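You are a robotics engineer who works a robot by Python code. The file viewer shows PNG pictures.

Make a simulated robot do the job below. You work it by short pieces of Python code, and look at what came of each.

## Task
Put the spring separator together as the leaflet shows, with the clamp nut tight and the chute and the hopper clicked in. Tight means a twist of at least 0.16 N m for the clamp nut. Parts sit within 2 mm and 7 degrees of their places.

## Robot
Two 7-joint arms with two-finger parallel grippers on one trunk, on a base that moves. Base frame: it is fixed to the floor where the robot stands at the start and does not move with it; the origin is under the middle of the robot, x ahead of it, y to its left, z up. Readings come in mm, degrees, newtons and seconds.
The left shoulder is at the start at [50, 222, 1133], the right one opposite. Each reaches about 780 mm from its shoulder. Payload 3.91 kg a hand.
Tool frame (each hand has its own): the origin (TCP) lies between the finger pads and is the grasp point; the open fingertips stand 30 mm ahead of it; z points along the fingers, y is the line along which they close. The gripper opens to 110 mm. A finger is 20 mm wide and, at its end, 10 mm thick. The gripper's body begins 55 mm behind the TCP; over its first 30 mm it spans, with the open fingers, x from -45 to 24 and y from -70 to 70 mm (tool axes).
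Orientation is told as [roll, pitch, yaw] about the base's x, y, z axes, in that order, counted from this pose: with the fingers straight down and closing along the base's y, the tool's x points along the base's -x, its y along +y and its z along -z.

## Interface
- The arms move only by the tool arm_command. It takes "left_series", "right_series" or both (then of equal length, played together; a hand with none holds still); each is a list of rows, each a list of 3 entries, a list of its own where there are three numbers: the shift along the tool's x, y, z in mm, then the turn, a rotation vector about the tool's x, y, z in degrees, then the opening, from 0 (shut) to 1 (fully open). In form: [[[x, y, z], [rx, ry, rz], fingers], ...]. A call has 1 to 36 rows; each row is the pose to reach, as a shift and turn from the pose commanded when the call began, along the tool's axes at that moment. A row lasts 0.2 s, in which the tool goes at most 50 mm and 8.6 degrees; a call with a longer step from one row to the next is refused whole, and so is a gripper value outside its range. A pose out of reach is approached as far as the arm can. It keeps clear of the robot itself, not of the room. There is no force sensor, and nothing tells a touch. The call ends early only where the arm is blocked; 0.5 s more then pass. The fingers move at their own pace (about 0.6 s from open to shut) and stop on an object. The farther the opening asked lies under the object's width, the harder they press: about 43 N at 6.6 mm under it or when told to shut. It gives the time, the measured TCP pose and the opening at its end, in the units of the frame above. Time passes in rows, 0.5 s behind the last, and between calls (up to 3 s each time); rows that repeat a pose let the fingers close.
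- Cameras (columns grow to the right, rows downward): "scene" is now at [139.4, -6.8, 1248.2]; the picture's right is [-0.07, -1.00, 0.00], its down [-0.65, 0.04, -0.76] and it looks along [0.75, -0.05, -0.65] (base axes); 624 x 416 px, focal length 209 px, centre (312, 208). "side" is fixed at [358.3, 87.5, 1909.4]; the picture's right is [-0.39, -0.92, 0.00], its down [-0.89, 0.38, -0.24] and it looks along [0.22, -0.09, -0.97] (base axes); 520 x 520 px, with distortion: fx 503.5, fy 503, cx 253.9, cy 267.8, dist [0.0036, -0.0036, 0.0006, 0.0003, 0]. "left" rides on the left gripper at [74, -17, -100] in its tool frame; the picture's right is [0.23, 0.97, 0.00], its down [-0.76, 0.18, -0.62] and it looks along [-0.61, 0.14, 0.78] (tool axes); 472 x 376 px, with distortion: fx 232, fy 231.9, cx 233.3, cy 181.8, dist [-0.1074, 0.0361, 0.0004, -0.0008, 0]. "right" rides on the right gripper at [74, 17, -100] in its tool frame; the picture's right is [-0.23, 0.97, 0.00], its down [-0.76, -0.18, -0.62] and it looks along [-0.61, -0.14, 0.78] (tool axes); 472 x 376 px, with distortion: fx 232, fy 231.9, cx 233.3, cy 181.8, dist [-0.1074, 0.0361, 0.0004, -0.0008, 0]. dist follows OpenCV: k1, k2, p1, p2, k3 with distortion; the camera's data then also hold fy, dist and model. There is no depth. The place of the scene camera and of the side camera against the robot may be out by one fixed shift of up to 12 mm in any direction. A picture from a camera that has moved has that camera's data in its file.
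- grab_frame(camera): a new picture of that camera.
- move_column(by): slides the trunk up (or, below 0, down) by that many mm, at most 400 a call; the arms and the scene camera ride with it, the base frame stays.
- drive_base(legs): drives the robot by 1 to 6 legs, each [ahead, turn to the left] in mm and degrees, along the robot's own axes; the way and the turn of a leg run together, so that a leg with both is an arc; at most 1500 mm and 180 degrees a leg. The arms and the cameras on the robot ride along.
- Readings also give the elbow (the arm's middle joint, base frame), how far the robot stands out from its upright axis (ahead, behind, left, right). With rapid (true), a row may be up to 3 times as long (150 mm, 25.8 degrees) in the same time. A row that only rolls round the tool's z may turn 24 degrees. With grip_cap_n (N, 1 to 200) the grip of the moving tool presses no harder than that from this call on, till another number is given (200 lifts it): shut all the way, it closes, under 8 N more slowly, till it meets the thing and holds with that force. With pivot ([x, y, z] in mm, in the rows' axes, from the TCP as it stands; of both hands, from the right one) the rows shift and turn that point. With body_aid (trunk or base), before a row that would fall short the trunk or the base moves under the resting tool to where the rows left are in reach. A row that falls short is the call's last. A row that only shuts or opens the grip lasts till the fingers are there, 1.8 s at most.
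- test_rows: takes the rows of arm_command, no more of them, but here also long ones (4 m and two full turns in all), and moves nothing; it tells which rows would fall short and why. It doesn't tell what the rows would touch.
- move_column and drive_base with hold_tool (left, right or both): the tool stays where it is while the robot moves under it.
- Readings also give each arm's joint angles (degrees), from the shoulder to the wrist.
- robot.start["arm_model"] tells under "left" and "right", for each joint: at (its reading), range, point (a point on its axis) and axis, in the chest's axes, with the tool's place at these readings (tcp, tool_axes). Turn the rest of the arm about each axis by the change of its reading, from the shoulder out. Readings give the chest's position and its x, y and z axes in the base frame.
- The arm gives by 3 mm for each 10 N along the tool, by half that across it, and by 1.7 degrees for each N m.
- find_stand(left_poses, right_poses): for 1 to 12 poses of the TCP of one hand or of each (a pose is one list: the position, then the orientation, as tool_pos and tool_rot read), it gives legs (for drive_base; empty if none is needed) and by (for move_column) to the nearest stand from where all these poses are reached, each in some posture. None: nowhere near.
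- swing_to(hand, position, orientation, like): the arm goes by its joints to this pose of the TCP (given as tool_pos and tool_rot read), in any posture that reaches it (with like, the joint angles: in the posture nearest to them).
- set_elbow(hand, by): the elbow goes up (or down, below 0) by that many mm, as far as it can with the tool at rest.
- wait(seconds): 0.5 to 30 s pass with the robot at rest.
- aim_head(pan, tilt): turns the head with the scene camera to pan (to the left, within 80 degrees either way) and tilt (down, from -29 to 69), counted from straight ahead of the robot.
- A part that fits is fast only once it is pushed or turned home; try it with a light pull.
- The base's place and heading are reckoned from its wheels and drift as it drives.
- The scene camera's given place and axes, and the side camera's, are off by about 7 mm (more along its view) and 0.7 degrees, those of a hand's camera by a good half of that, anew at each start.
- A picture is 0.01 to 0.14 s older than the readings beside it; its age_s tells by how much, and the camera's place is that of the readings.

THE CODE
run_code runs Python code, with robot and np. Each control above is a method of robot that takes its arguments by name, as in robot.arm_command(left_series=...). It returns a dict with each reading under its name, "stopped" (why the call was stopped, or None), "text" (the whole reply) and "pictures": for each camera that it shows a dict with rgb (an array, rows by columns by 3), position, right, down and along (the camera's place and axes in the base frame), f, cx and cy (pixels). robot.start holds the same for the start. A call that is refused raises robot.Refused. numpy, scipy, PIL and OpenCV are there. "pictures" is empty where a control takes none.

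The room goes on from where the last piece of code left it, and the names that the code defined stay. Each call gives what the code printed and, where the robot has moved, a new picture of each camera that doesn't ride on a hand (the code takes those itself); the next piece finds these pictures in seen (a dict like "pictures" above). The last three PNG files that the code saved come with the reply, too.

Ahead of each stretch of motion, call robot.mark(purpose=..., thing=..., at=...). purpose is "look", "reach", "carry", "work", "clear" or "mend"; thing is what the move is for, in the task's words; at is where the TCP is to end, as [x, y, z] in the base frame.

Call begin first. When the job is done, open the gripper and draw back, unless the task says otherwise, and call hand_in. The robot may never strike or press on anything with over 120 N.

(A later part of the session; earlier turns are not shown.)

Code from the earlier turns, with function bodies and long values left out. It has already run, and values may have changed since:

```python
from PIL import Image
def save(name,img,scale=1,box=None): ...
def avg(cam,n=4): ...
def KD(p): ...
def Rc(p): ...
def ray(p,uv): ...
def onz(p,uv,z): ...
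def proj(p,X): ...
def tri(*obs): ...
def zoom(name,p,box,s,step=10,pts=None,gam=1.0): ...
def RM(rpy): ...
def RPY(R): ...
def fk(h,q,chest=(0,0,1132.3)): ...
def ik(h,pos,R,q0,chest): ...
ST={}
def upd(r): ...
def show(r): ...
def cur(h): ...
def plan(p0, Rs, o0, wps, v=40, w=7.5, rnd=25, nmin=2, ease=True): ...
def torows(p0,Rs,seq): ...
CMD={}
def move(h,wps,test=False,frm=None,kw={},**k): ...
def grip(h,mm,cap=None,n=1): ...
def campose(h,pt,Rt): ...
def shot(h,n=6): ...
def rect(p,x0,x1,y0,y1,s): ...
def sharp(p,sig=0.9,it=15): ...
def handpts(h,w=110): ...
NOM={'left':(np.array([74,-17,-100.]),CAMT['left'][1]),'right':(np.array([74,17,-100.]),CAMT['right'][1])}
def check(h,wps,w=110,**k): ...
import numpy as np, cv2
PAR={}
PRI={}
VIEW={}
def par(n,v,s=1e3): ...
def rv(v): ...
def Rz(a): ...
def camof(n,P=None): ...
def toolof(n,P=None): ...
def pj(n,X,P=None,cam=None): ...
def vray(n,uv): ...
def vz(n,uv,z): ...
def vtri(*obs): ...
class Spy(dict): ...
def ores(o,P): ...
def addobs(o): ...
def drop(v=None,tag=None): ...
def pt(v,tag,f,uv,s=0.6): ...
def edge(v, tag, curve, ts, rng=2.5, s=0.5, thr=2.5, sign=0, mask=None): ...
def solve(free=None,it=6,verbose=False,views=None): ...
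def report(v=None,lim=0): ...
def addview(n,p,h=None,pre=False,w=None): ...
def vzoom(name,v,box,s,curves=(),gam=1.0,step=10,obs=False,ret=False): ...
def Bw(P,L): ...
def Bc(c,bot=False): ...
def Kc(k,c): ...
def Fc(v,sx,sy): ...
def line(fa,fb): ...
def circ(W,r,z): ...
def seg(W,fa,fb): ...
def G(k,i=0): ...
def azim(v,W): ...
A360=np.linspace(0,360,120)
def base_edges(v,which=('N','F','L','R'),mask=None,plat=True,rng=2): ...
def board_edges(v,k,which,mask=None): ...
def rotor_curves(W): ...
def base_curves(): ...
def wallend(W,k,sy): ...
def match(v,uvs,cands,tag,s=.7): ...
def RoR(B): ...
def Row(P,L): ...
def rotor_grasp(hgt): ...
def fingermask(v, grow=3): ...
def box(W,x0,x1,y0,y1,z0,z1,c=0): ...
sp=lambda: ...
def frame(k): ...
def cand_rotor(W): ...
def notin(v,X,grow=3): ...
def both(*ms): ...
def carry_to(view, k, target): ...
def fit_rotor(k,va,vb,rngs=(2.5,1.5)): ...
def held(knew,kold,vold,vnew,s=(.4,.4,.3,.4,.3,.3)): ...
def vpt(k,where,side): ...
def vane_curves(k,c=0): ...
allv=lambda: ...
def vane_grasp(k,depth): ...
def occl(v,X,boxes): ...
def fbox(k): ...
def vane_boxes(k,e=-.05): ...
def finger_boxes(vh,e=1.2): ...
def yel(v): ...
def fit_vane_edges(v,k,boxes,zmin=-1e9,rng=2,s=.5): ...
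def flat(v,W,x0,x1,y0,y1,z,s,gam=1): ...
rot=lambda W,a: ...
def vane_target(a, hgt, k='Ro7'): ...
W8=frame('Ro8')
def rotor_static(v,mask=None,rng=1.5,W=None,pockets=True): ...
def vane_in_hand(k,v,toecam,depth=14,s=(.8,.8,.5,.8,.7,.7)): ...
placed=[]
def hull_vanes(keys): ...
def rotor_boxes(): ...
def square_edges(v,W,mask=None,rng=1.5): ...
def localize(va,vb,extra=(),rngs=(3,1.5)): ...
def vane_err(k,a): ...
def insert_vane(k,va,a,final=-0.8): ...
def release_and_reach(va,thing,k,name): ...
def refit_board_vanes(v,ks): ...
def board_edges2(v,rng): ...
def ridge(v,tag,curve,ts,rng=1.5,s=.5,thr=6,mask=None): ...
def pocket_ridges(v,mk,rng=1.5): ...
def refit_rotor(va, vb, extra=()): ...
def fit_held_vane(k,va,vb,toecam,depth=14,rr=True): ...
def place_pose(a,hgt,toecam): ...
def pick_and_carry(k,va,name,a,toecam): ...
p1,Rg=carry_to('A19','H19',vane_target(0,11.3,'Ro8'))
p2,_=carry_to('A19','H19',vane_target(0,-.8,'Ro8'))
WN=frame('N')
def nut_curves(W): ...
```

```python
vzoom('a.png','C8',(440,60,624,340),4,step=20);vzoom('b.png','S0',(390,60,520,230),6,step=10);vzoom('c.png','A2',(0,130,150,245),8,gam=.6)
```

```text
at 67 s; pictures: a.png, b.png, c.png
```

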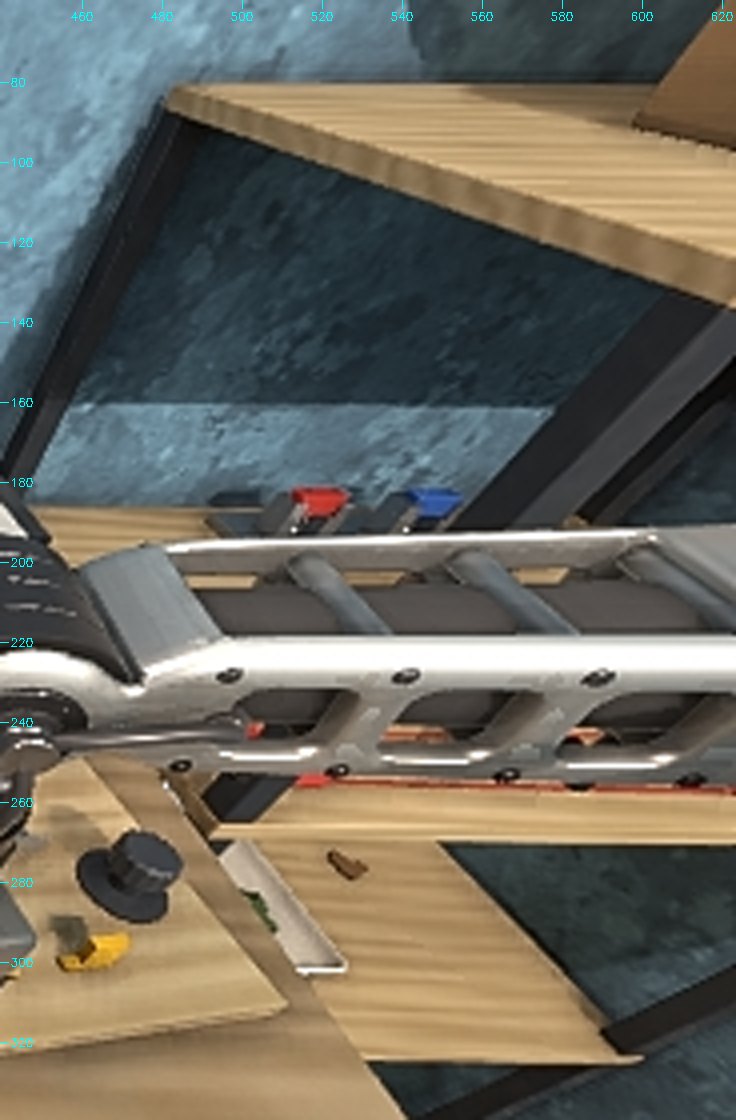

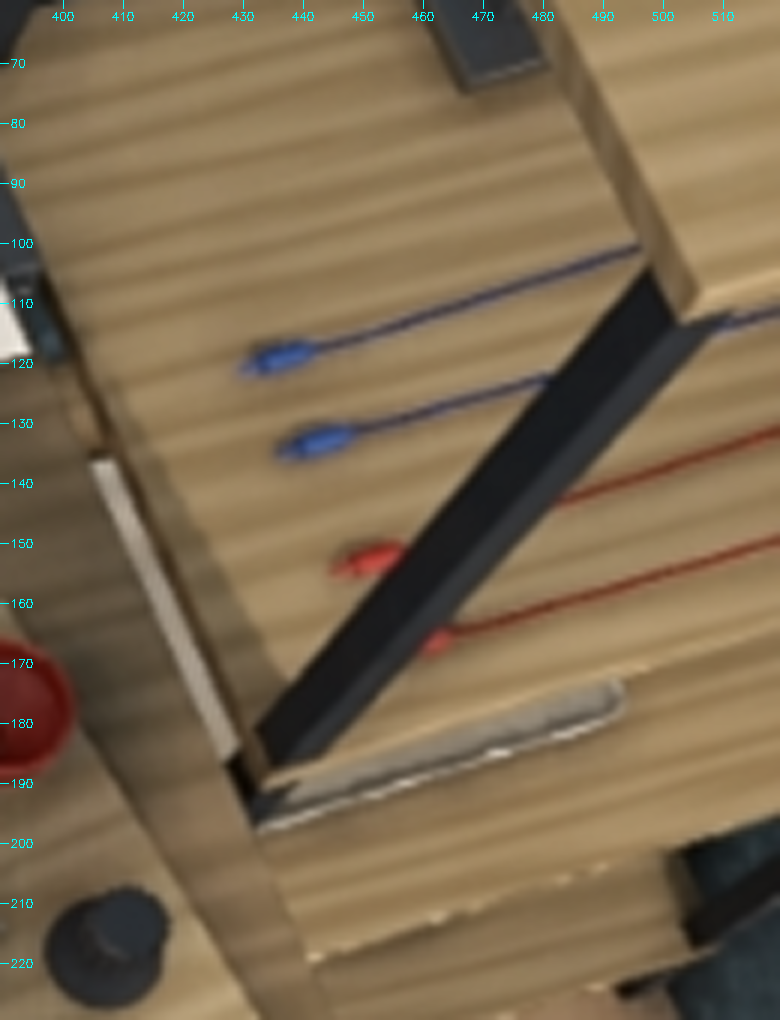

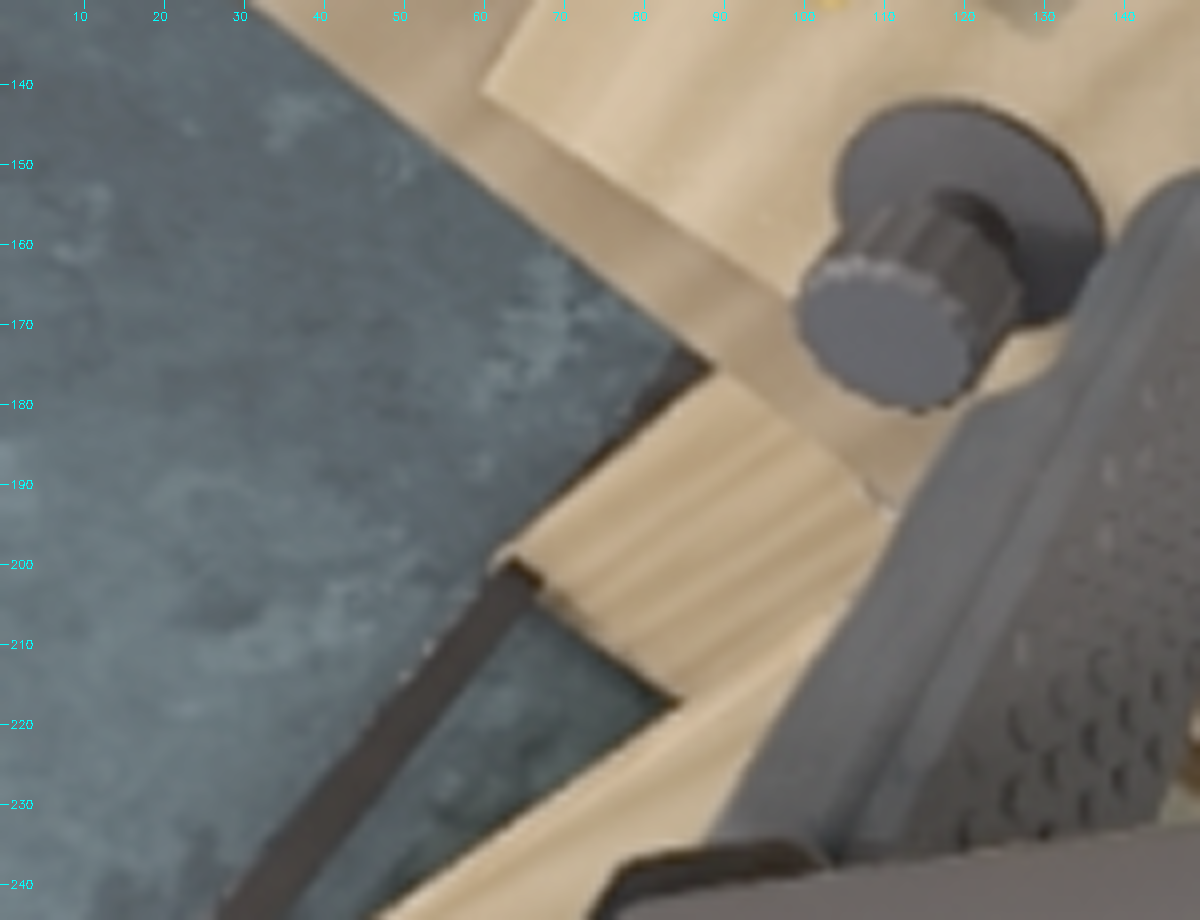

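```python
print('post near-left foot',vtri(('C8',(493.5,265)),('S0',(435.5,188))))
print('post far-left foot',vtri(('C8',(490,258.5)),('S0',(432,181))))
print('upper shelf corner low',vtri(('C8',(622,136)),('S0',(503,113))), vtri(('C0',(507,97)),('S0',(503,113))))
print('upper shelf far corner',vtri(('C8',(483,80.5)),('C0',(443.5,69.5))))
ch=np.array(ST['r']['chest position'])
for p,yaw in [((583.5,-402,864),-86),((583.5,-402,900),-86),((583.5,-402,900),-50),((682,-392,870),-86),((682,-392,930),-86)]:
    q,e=ik('right',np.array(p),RM([0,0,yaw]),np.array([83,85,-97.4,122,-98,78,-55.]),ch);pts=fk('right',q,ch)[2]
    a,b=pts[3],pts[5];s=np.linspace(0,1,30)[:,None];L_=a+(b-a)*s
    print(p,q.round(),'elbow',a.round(),'forearm axis to post',np.hypot(L_[:,0]-630,L_[:,1]+492).min().round())
```

```text
post near-left foot (array([ 629.19, -506.11,  796.12]), [0.9, 0.9])
post far-left foot (array([ 646.05, -504.57,  801.81]), [0.3, 0.3])
upper shelf corner low (array([ 626.15, -502.7 , 1134.4 ]), [0.2, 0.2]) (array([ 626.65, -495.13, 1139.33]), [4.0, 4.0])
upper shelf far corner (array([1018.9 , -564.09, 1141.84]), [0.4, 0.4])
(583.5, -402, 864) [ 83.  81. -97. 108. -96.  77. -66.] elbow [ 326. -514. 1122.] forearm axis to post 101.0
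(583.5, -402, 900) [ 86.  83. -94. 110. -93.  83. -67.] elbow [ 321. -516. 1128.] forearm axis to post 101.0
(583.5, -402, 900) [  87.   83.  -95.  110.  -93.   83. -103.] elbow [ 321. -516. 1128.] forearm axis to post 101.0
(682, -392, 870) [ 84.  63. -95.  85. -92.  79. -72.] elbow [ 413. -480. 1115.] forearm axis to post 79.0
(682, -392, 930) [ 90.  65. -92.  87. -90.  88. -72.] elbow [ 408. -483. 1132.] forearm axis to post 78.0
at 67 s; pictures: none, as the robot has not moved
```

```python
t,R=toolof('A20')
robot.mark(purpose='clear',thing='vane 4',at=[float(t[0]),float(t[1]),float(t[2]+35)])
grip('right',17)
N=PAR['N'];ntop=N[3]+PAR['Nd'][3]
robot.mark(purpose='reach',thing='clamp nut',at=[float(N[0]),float(N[1]),float(ntop+17.5)])
pg=np.array([N[0],N[1],ntop+30+12]);Rg=RM([0,0,-40])
r=move('right',[(t+[0,0,42],R,17,20),([600,-280,950],[0,0,-32],40),(pg+[0,0,22],Rg,48),(pg,Rg,48,20)],frm=(t,R),v=42,rnd=18)
addview('A21',shot('right',10));addview('B21',shot('left',10));addview('C21',shot('scene',6))
PAR['Nd'][[1,4]]=[2,18]
def nut_curves(W):
    d=PAR['Nd'];return [circ(W,d[0],0)(PAR,A360),(circ(W,d[0],d[1])(PAR,A360),2),(circ(W,d[2],d[3])(PAR,A360),1),(circ(W,d[2],d[4])(PAR,A360),1)]
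vzoom('a.png','A21',(180,70,300,190),9,nut_curves(WN),gam=.6)
vzoom('b.png','B21',(170,0,305,100),7,gam=.8)
vzoom('c.png','A21',(0,0,472,240),3,step=20)
```

```text
right grip None [652.0, 58.1, 915.8] [-0.1, -0.5, -6.6] w 17.0
right rows 16 stopped None t 71.1 [583.7, -400.6, 886.2] [0.2, -0.2, -39.7] w 48.1 err [ 0.2  1.3 -2.5] q [85.8, 82.4, -96.2, 110.0, -94.3, 80.2, -112.2]
A21 cam-tool [ 1.7 -0.1  0.5] [-0.13 -0.05 -0.11]
B21 cam-tool [-0.6  0.4 -1. ] [ 0.18 -0.03 -0.08]
at 71 s; pictures: scene, side, a.png, b.png, c.png
```

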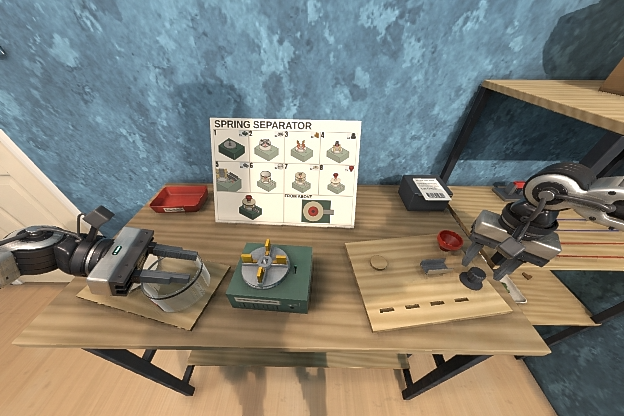

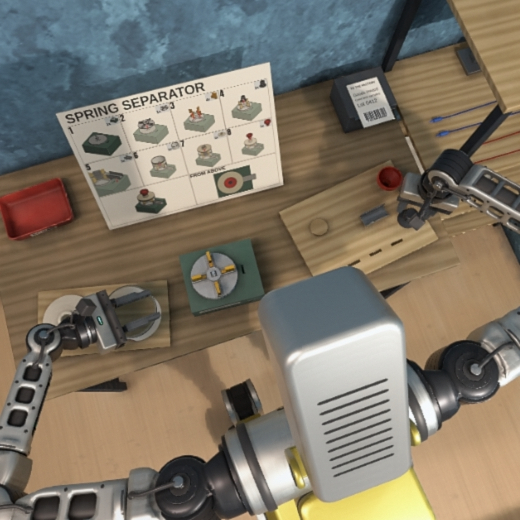

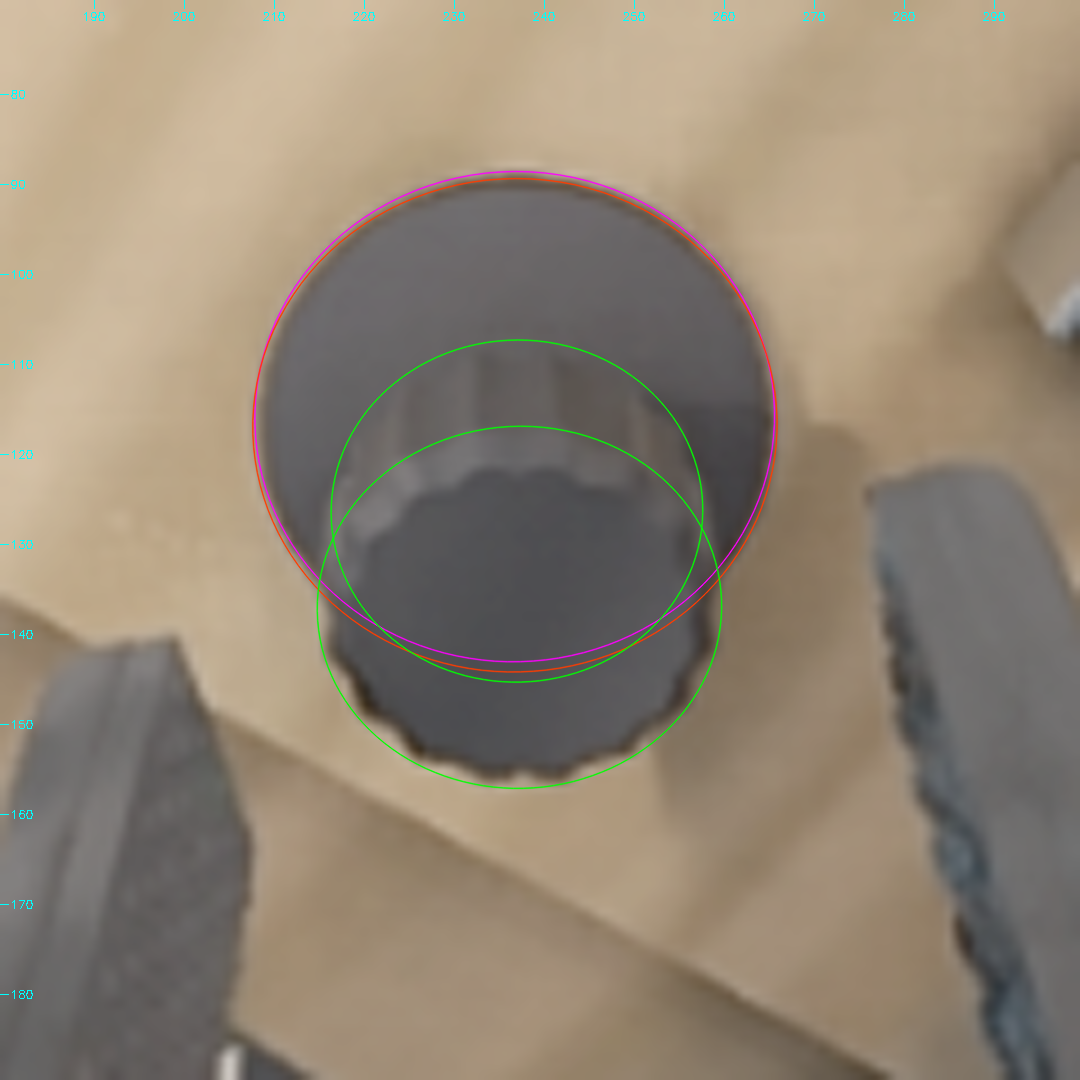

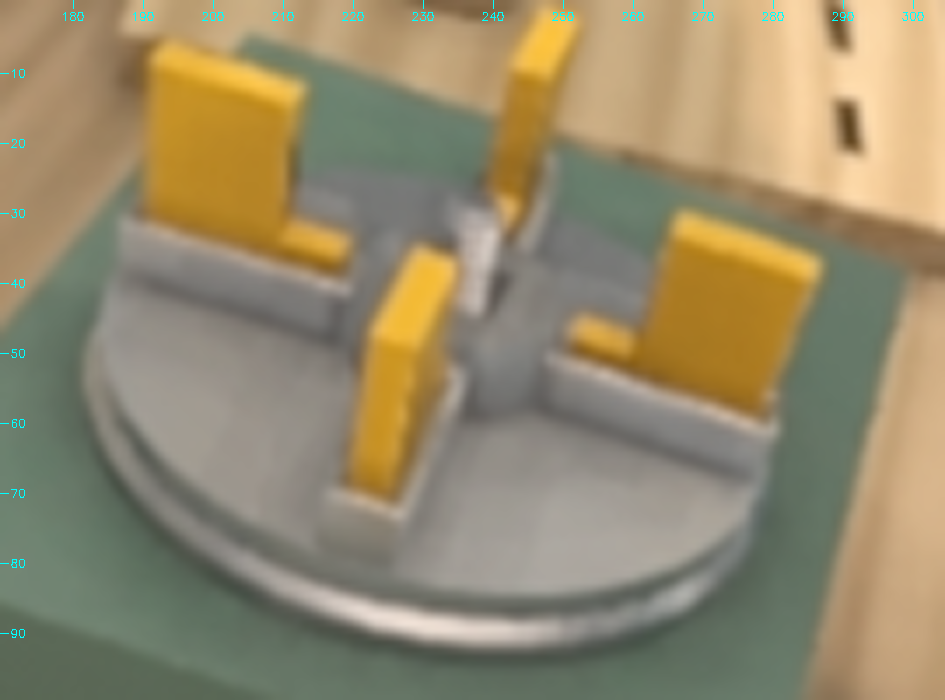

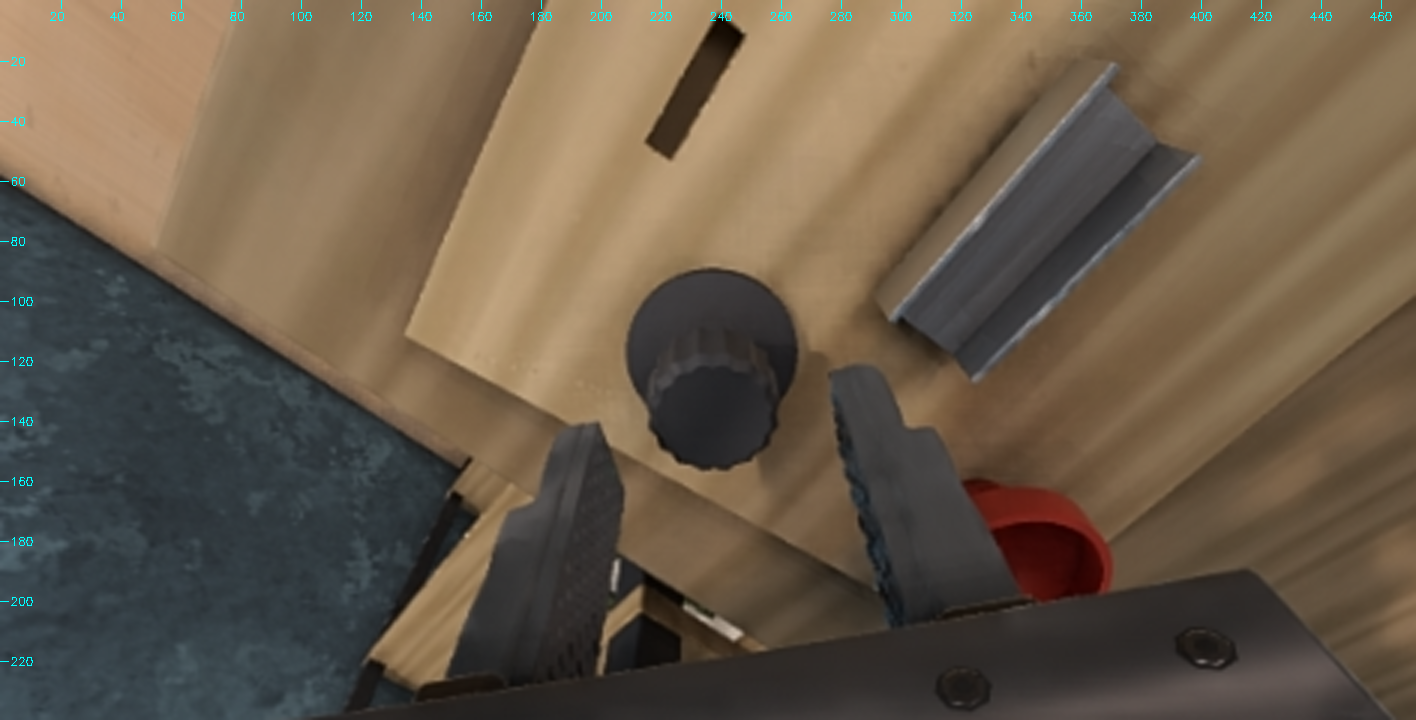

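```python
for rng in(2,1.5):
    mk=fingermask('A21');a=azim('A21',WN)
    edge('A21','eNfl',circ(WN,G('Nd',0),0),a+np.linspace(-85,85,50),rng=rng,mask=mk)
    edge('A21','eNtop',circ(WN,lambda P:P['Nd'][2]-1,G('Nd',3)),a+180+np.linspace(-70,70,40),rng=rng,mask=mk)
    board_edges('A21','KR','NRF',mask=both(mk,notin('A21',[circ(WN,26,35)(PAR,A360)])))
    solve(it=3,free=['N','Nd','v_A21','v_A18','v_A3','v_A2'],verbose=rng==1.5)
N=PAR['N'];ntop=N[3]+PAR['Nd'][3];t,R=toolof('A21')
pg=np.array([N[0],N[1],ntop+30-12.5]);Rg=RM([0,0,-40]);print(pg-t)
move('right',[(pg+[0,0,14],Rg,44),(pg,Rg,40)],frm=(t,R),v=10,rnd=5)
r=grip('right',0,cap=25)
addview('A22',shot('right',8))
vzoom('a.png','A22',(180,85,300,205),8,nut_curves(WN),gam=.6)
assert 25<r['right_gripper_width']<32
Bp=PAR['B'];dn=pg[2]-N[3]
robot.mark(purpose='carry',thing='clamp nut',at=[float(Bp[0]),float(Bp[1]),float(890+dn)])
pe=np.array([Bp[0],Bp[1],906+dn])
wps=[(pg+[0,0,45],Rg,0,24),([603,-130,978],[0,0,25],0),(pe+[0,0,20],[0,0,66],0),(pe,[0,0,66],0,14)]
move('right',wps,frm=(pg,Rg),v=42,w=8,rnd=16,test=True)
r=move('right',wps,frm=(pg,Rg),v=42,w=8,rnd=16)
addview('A23',shot('right',10));addview('B23',shot('left',10));addview('C23',shot('scene',6))
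t,R=toolof('A23');o=t+R[:,2]*dn;par('N23',[o[0],o[1],0,o[2],0,0],[1.2,1.2,1,1,1,1]);W23=frame('N23')
vzoom('b.png','A23',(150,40,330,210),6,nut_curves(W23)+rotor_curves(W8),gam=.7)
vzoom('c.png','B23',(170,0,305,100),8,nut_curves(W23),gam=.8)
```

```text
v_A2 [ 0.57  0.01  0.11 -0.03 -0.03 -0.01] +- [0.19 0.18 0.17 0.06 0.07 0.03]
v_A3 [-0.5  -0.31  0.24  0.08  0.01 -0.08] +- [0.07 0.07 0.08 0.05 0.05 0.02]
v_A18 [ 0.4   0.95 -0.48  0.02 -0.01 -0.03] +- [0.1  0.2  0.28 0.09 0.08 0.07]
N [ 583.52 -401.94    0.    811.37   -0.32   -0.08] +- [0.13 0.26 1.   0.34 0.4  0.31]
Nd [23.2   3.   15.48 35.2  14.   10.  ] +- [ 0.11  1.5   0.25  0.38 10.    5.  ]
v_A21 [-0.21  0.06 -0.02  0.01 -0.03 -0.04] +- [0.14 0.2  0.19 0.08 0.07 0.07]
[ -0.84374782  -1.34932228 -22.35713551]
right rows 4 stopped None t 72.3 [584.4, -401.6, 863.5] [-0.2, 0.0, -39.8] w 40.1 err [ 0.9  0.3 -0.6] q [83.1, 81.3, -97.5, 108.3, -95.5, 76.9, -112.5]
right grip None [584.4, -401.7, 863.3] [-0.2, 0.1, -39.8] w 27.9
A22 cam-tool [ 1.1 -1.1 -0. ] [-0.08 -0.05 -0.04]
18 rows: every row is in reach
right rows 18 stopped None t 77.3 [617.0, 60.2, 959.7] [0.2, -0.1, 65.8] w 27.9 err [-1.  -1.5  1. ] q [93.0, 3.8, -90.6, 86.7, -86.9, 89.6, -162.9]
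A23 cam-tool [ 1.3  1.  -0.5] [ 0.01 -0.1  -0.06]
B23 cam-tool [-0.6  0.4 -1. ] [ 0.09 -0.06 -0.09]
at 77 s; pictures: scene, side, a.png, b.png, c.png
```

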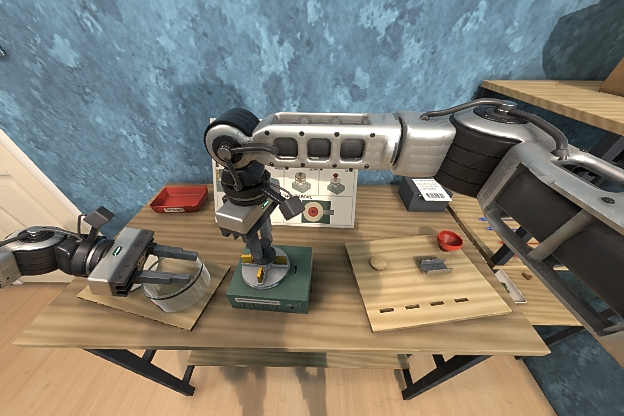

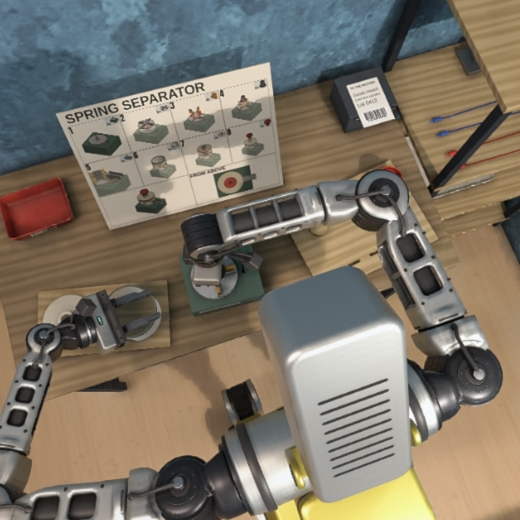

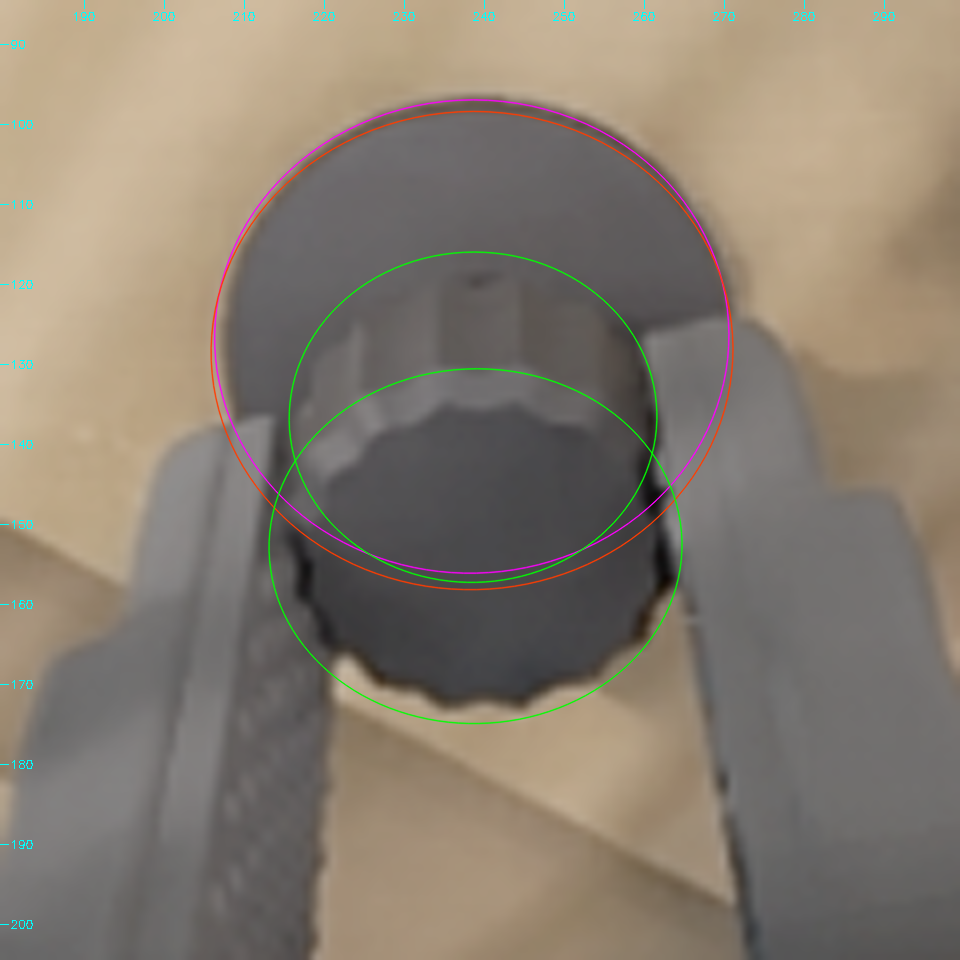

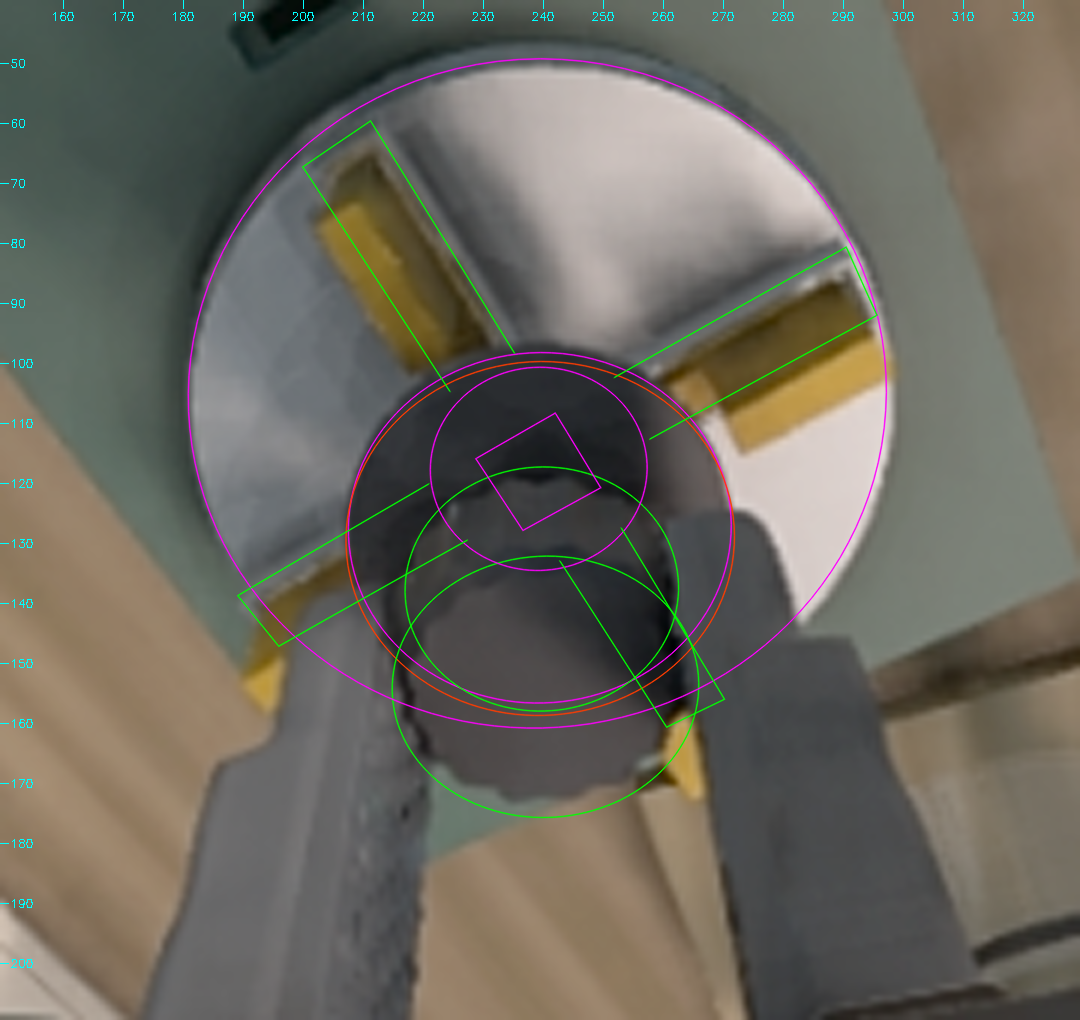

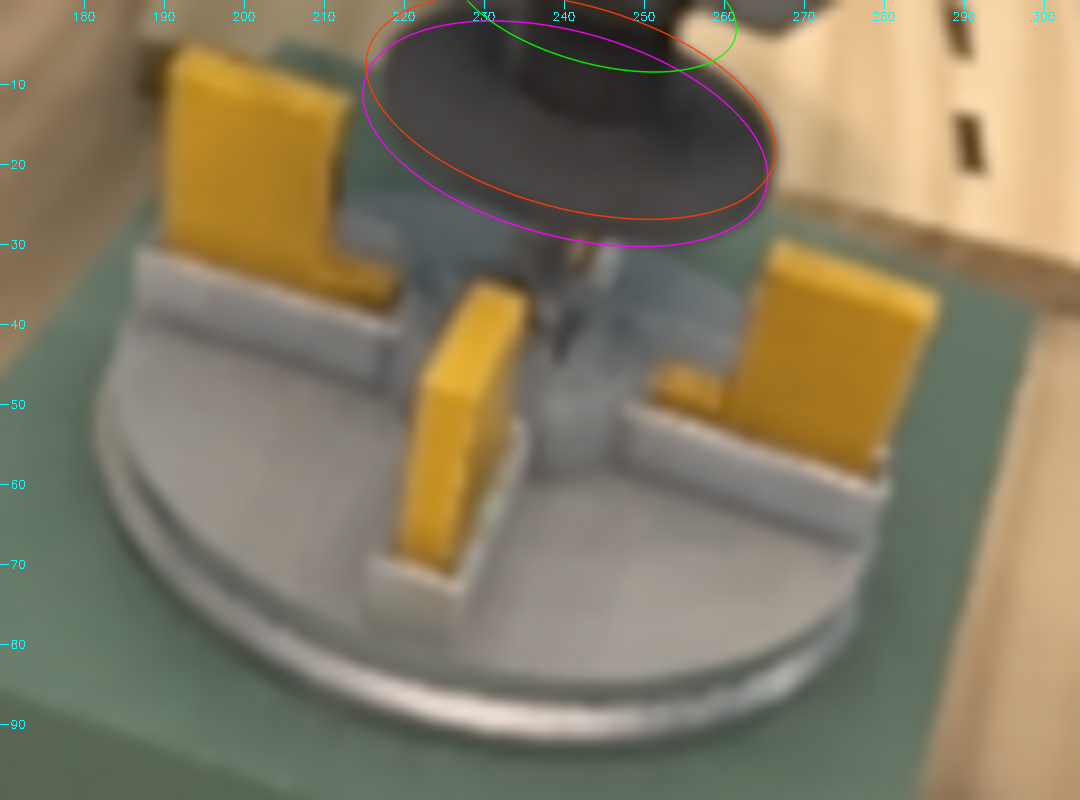

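```python
def nut_hull(W): return [np.vstack([circ(W,24.5,z)(PAR,A360) for z in(0,3)]),np.vstack([circ(W,15,z)(PAR,A360) for z in(10,36)])]
def fit_nut(k,va,vb,rngs=(3,1.5),dims=False,loc=True):
    W=frame(k)
    if loc: localize(va,vb,nut_hull(W))
    vm=lambda v:notin(v,hull_vanes(placed),1)
    for rng in rngs:
        if va:
            a=azim(va,W);edge(va,'eNfl',circ(W,G('Nd',0),0),a+np.linspace(-85,85,50),rng=rng,mask=fingermask(va))
        a=azim(vb,W);front=notin(vb,hull_vanes(['P3']),2)
        edge(vb,'eNfl',circ(W,G('Nd',0),0),a+np.linspace(-88,88,50),rng=rng,mask=front)
        edge(vb,'eNfl2',circ(W,G('Nd',0),G('Nd',1)),a+np.r_[np.linspace(-125,-92,8),np.linspace(92,125,8)],rng=rng,mask=front)
        sd=solve(it=3,free=[k]+(['Nd'] if dims else []))
    print(k,'nut-base',(PAR[k][:4]-PAR['B'])[[0,1,3]].round(2),'tilt',PAR[k][4:].round(2),'sd',sd[k].round(2))
    if va: t,R=toolof(va);print('  in tool',(R.T@(fbox(k)[0]-t)).round(2),'tool',t.round(2),RPY(R).round(2))
PRI['Nd'][0][1]=3;fit_nut('N23','A23','B23',dims=True);print(PAR['Nd'])
vzoom('b.png','A23',(150,40,330,210),6,nut_curves(W23)+rotor_curves(W8),gam=.7,obs=True)
vzoom('c.png','B23',(200,0,285,55),13,nut_curves(W23),gam=.6,obs=True)
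vzoom('a.png','A23',(100,0,340,100),6,gam=.7)
```

```text
N23 nut-base [-1.29 -2.94 46.01] tilt [-0.22  0.21] sd [0.12 0.18 1.   0.26 0.78 0.46]
  in tool [ 1.15  0.27 52.42] tool [617.51  59.62 958.65] [ 0.14 -0.05 65.78]
[23.15694384  1.67775086 15.47817154 35.19571162 14.         10.        ]
at 77 s; pictures: b.png, c.png, a.png
```

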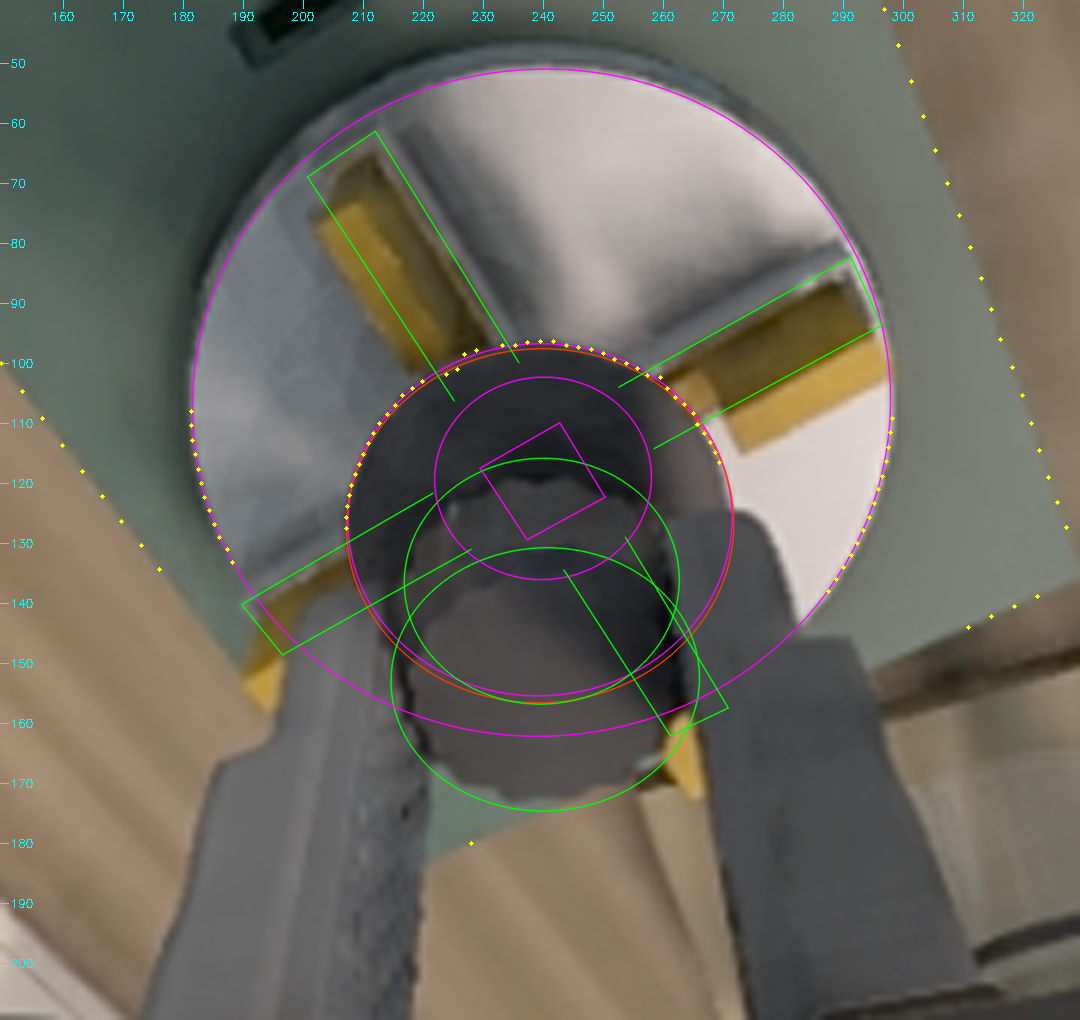

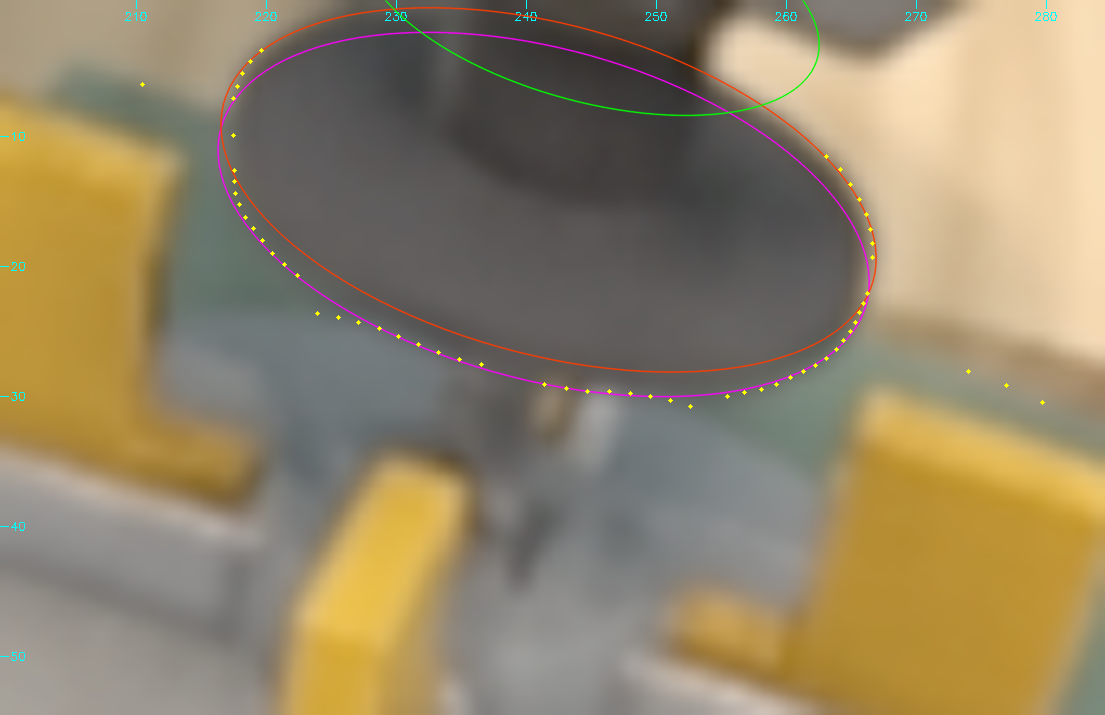

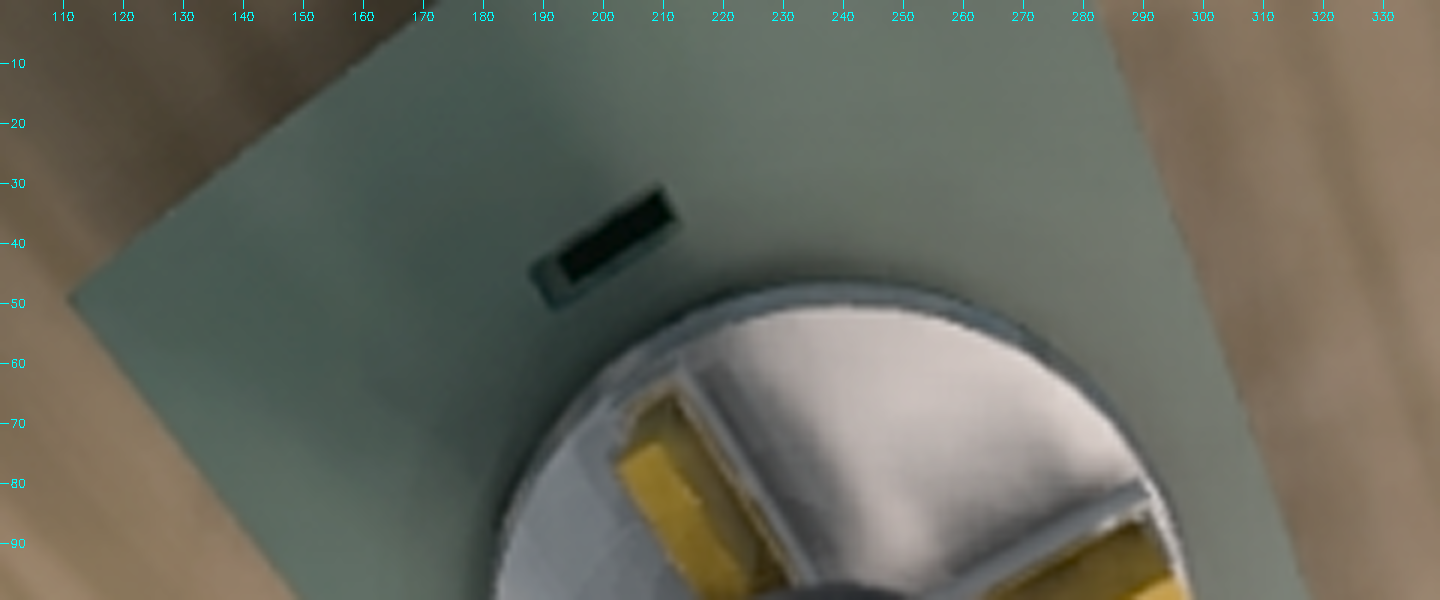

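```python
t,R=toolof('A23');o=fbox('N23')[0];Bp=PAR['B']
d=np.array([Bp[0]-o[0]-.1,Bp[1]-o[1]-.2,0]);Rg=RM([0,0,66])
r=move('right',[(t+d+[0,0,-2.5],Rg,0,2.2),(t+d+[0,0,-14.5],Rg,0)],frm=(t,R),v=3.5,rnd=.6)
addview('A24',shot('right',10));addview('B24',shot('left',10))
held('N24','N23','A23','A24');fit_nut('N24','A24','B24');W24=frame('N24');print('cmd',CMD['right'][0])
vzoom('b.png','A24',(170,60,310,190),6,nut_curves(W24),gam=.7)
vzoom('c.png','B24',(185,0,295,70),10,nut_curves(W24),gam=.6)
```

```text
right rows 7 stopped None t 78.7 [620.9, 63.0, 949.6] [0.0, -0.2, 66.2] w 27.9 err [2.2 0.6 5.5] q [92.0, 3.0, -91.4, 85.3, -87.9, 88.7, -164.0]
A24 cam-tool [-0.4  0.5 -1.4] [-0.06  0.05  0.1 ]
B24 cam-tool [-0.5  0.5 -1. ] [ 0.09 -0.06  0.02]
N24 nut-base [ 2.06  0.42 36.  ] tilt [-0.33  0.08] sd [0.11 0.16 0.3  0.16 0.27 0.26]
  in tool [ 1.03  0.1  52.29] tool [620.52  62.91 948.52] [ 0.01 -0.15 66.27]
cmd [618.69516422  62.36217106 944.14620862]
at 79 s; pictures: scene, side, b.png, c.png
```

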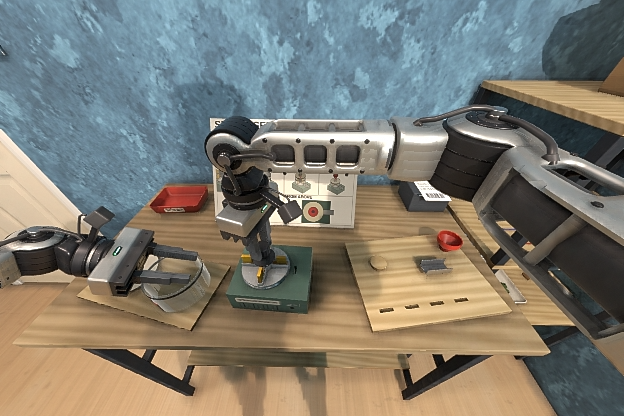

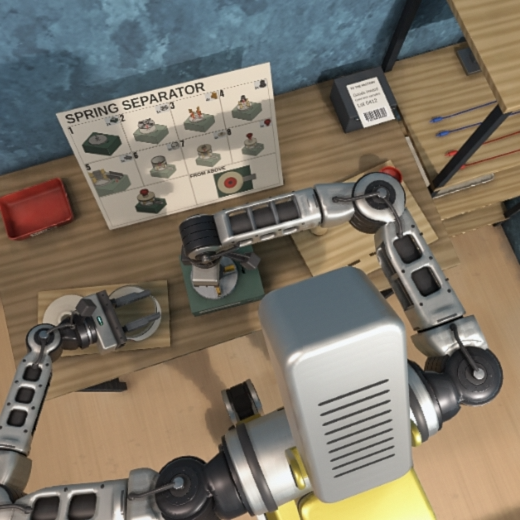

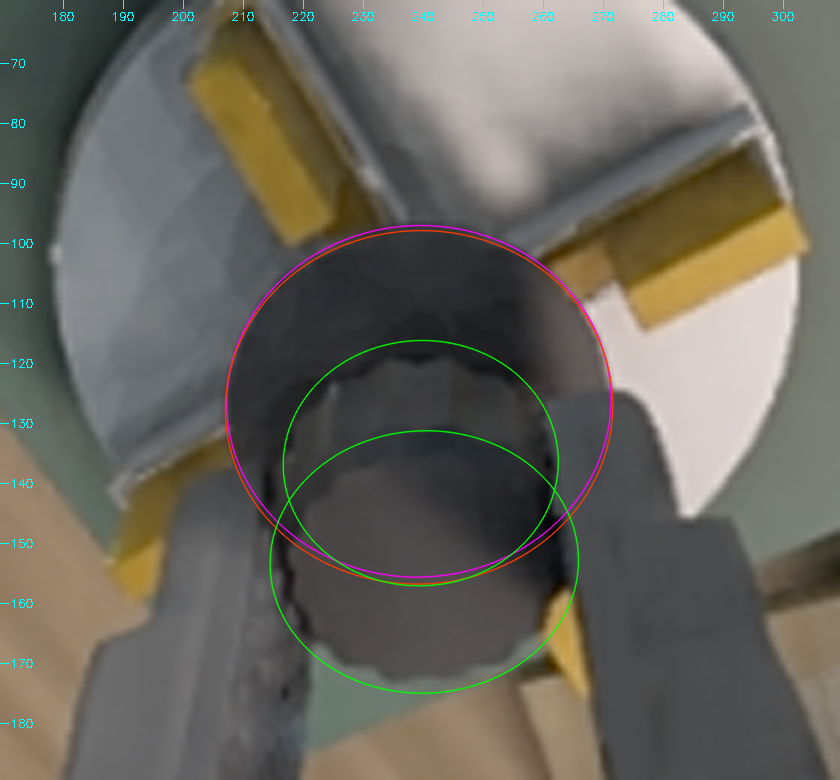

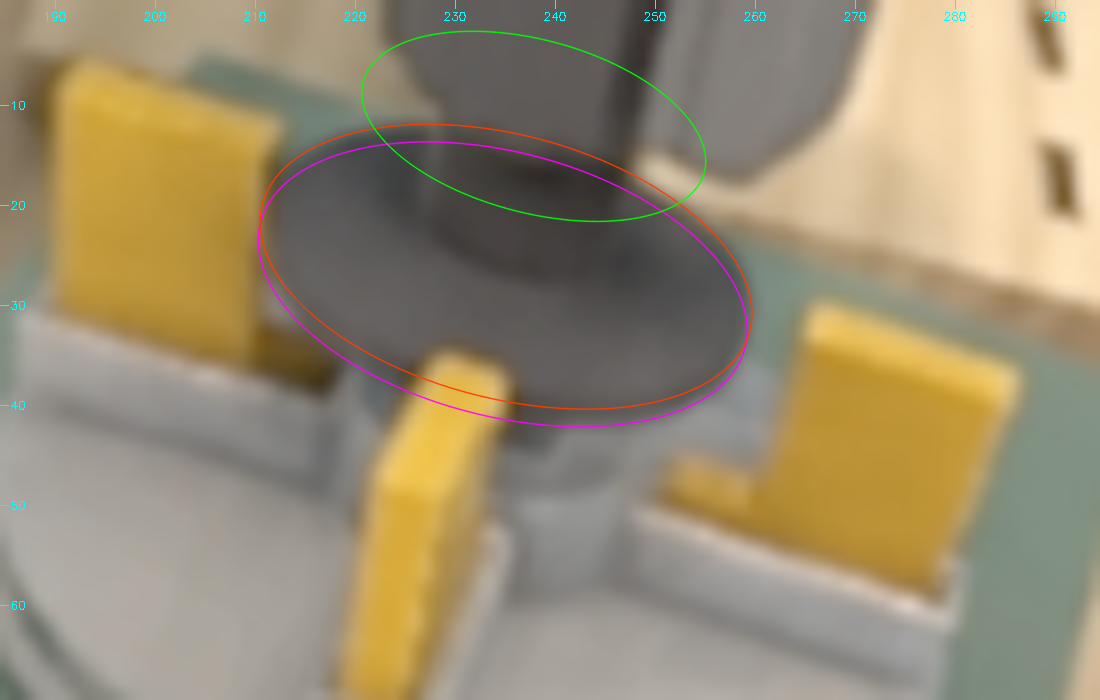

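```python
robot.mark(purpose='mend',thing='clamp nut',at=[618.5,62.5,949.5])
t,R=toolof('A24')
r=move('right',[(t+[0,0,4.6],R,0,3),(t+[-1.7,-.4,5.2],R,0,2)],frm=(t,R),rnd=.3)
addview('A25',shot('right',10));addview('B25',shot('left',10))
held('N25','N24','A24','A25');fit_nut('N25','A25','B25');W25=frame('N25')
vzoom('c.png','B25',(185,0,295,70),8,nut_curves(W25),gam=.6)
```

```text
right rows 4 stopped None t 79.7 [618.6, 63.5, 951.0] [0.1, -0.2, 66.1] w 27.9 err [-0.2  1.  -2.7] q [92.2, 3.1, -91.3, 85.8, -87.7, 88.9, -163.6]
A25 cam-tool [ 0.7  0.2 -1.4] [-0.09  0.04  0.15]
B25 cam-tool [-0.5  0.5 -1. ] [ 0.17 -0.06 -0.01]
N25 nut-base [-0.1   0.54 37.81] tilt [-0.43  0.15] sd [0.11 0.14 0.3  0.15 0.27 0.25]
  in tool [ 1.19  0.22 52.16] tool [618.61  63.13 950.19] [ 0.09 -0.11 66.21]
at 80 s; pictures: scene, side, c.png
```

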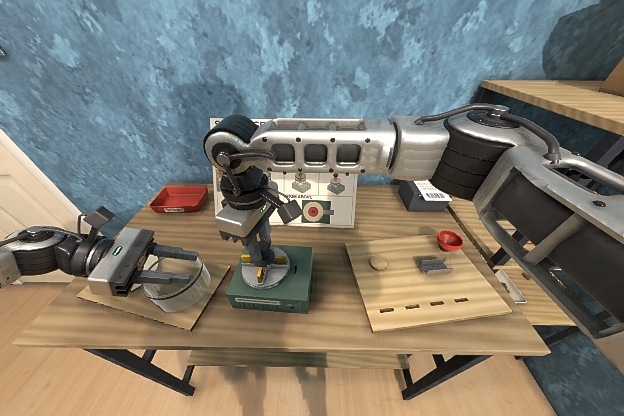

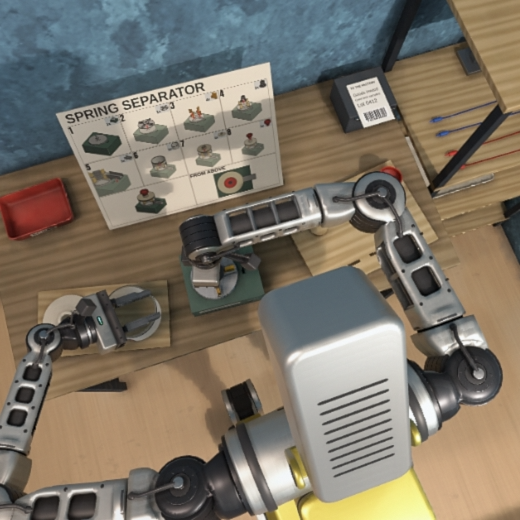

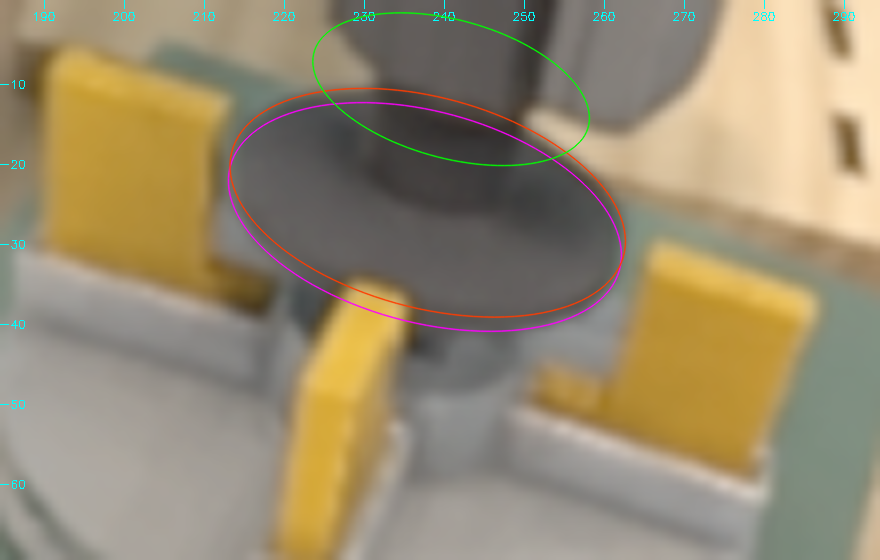

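```python
r=robot.grab_frame(camera='right');print([k for k in r.keys()],r['text'][:300])
def shot(h,n=8):
    p=avg(h,n);p['h']=h
    if h in NOM: p['w']=ST['r'][h+'_gripper_width']
    return p
def addv(n,h,cnt=10):
    addview(n,shot(h,cnt))
    if h in NOM: PRI['v_'+n][1][:3]=.8
addv('A26','right');addv('B26','left')
print(VIEW['A26']['t'],VIEW['A25']['t'],ST['r']['right_tool_pos'])
held('N26','N25','A25','A26');fit_nut('N26','A26','B26')
```

```text
['stopped', 'text', 'taken', 'pictures'] taken
[619.27655435  63.72909051 949.6087195 ] [618.93827717  63.61454525 950.30435975] [618.6, 63.5, 951.0]
N26 nut-base [-0.12  0.5  37.79] tilt [-0.56  0.17] sd [0.11 0.14 0.3  0.15 0.27 0.25]
  in tool [ 1.21  0.23 52.12] tool [618.62  63.14 950.13] [ 0.11 -0.08 66.27]
at 80 s; pictures: none, as the robot has not moved
```

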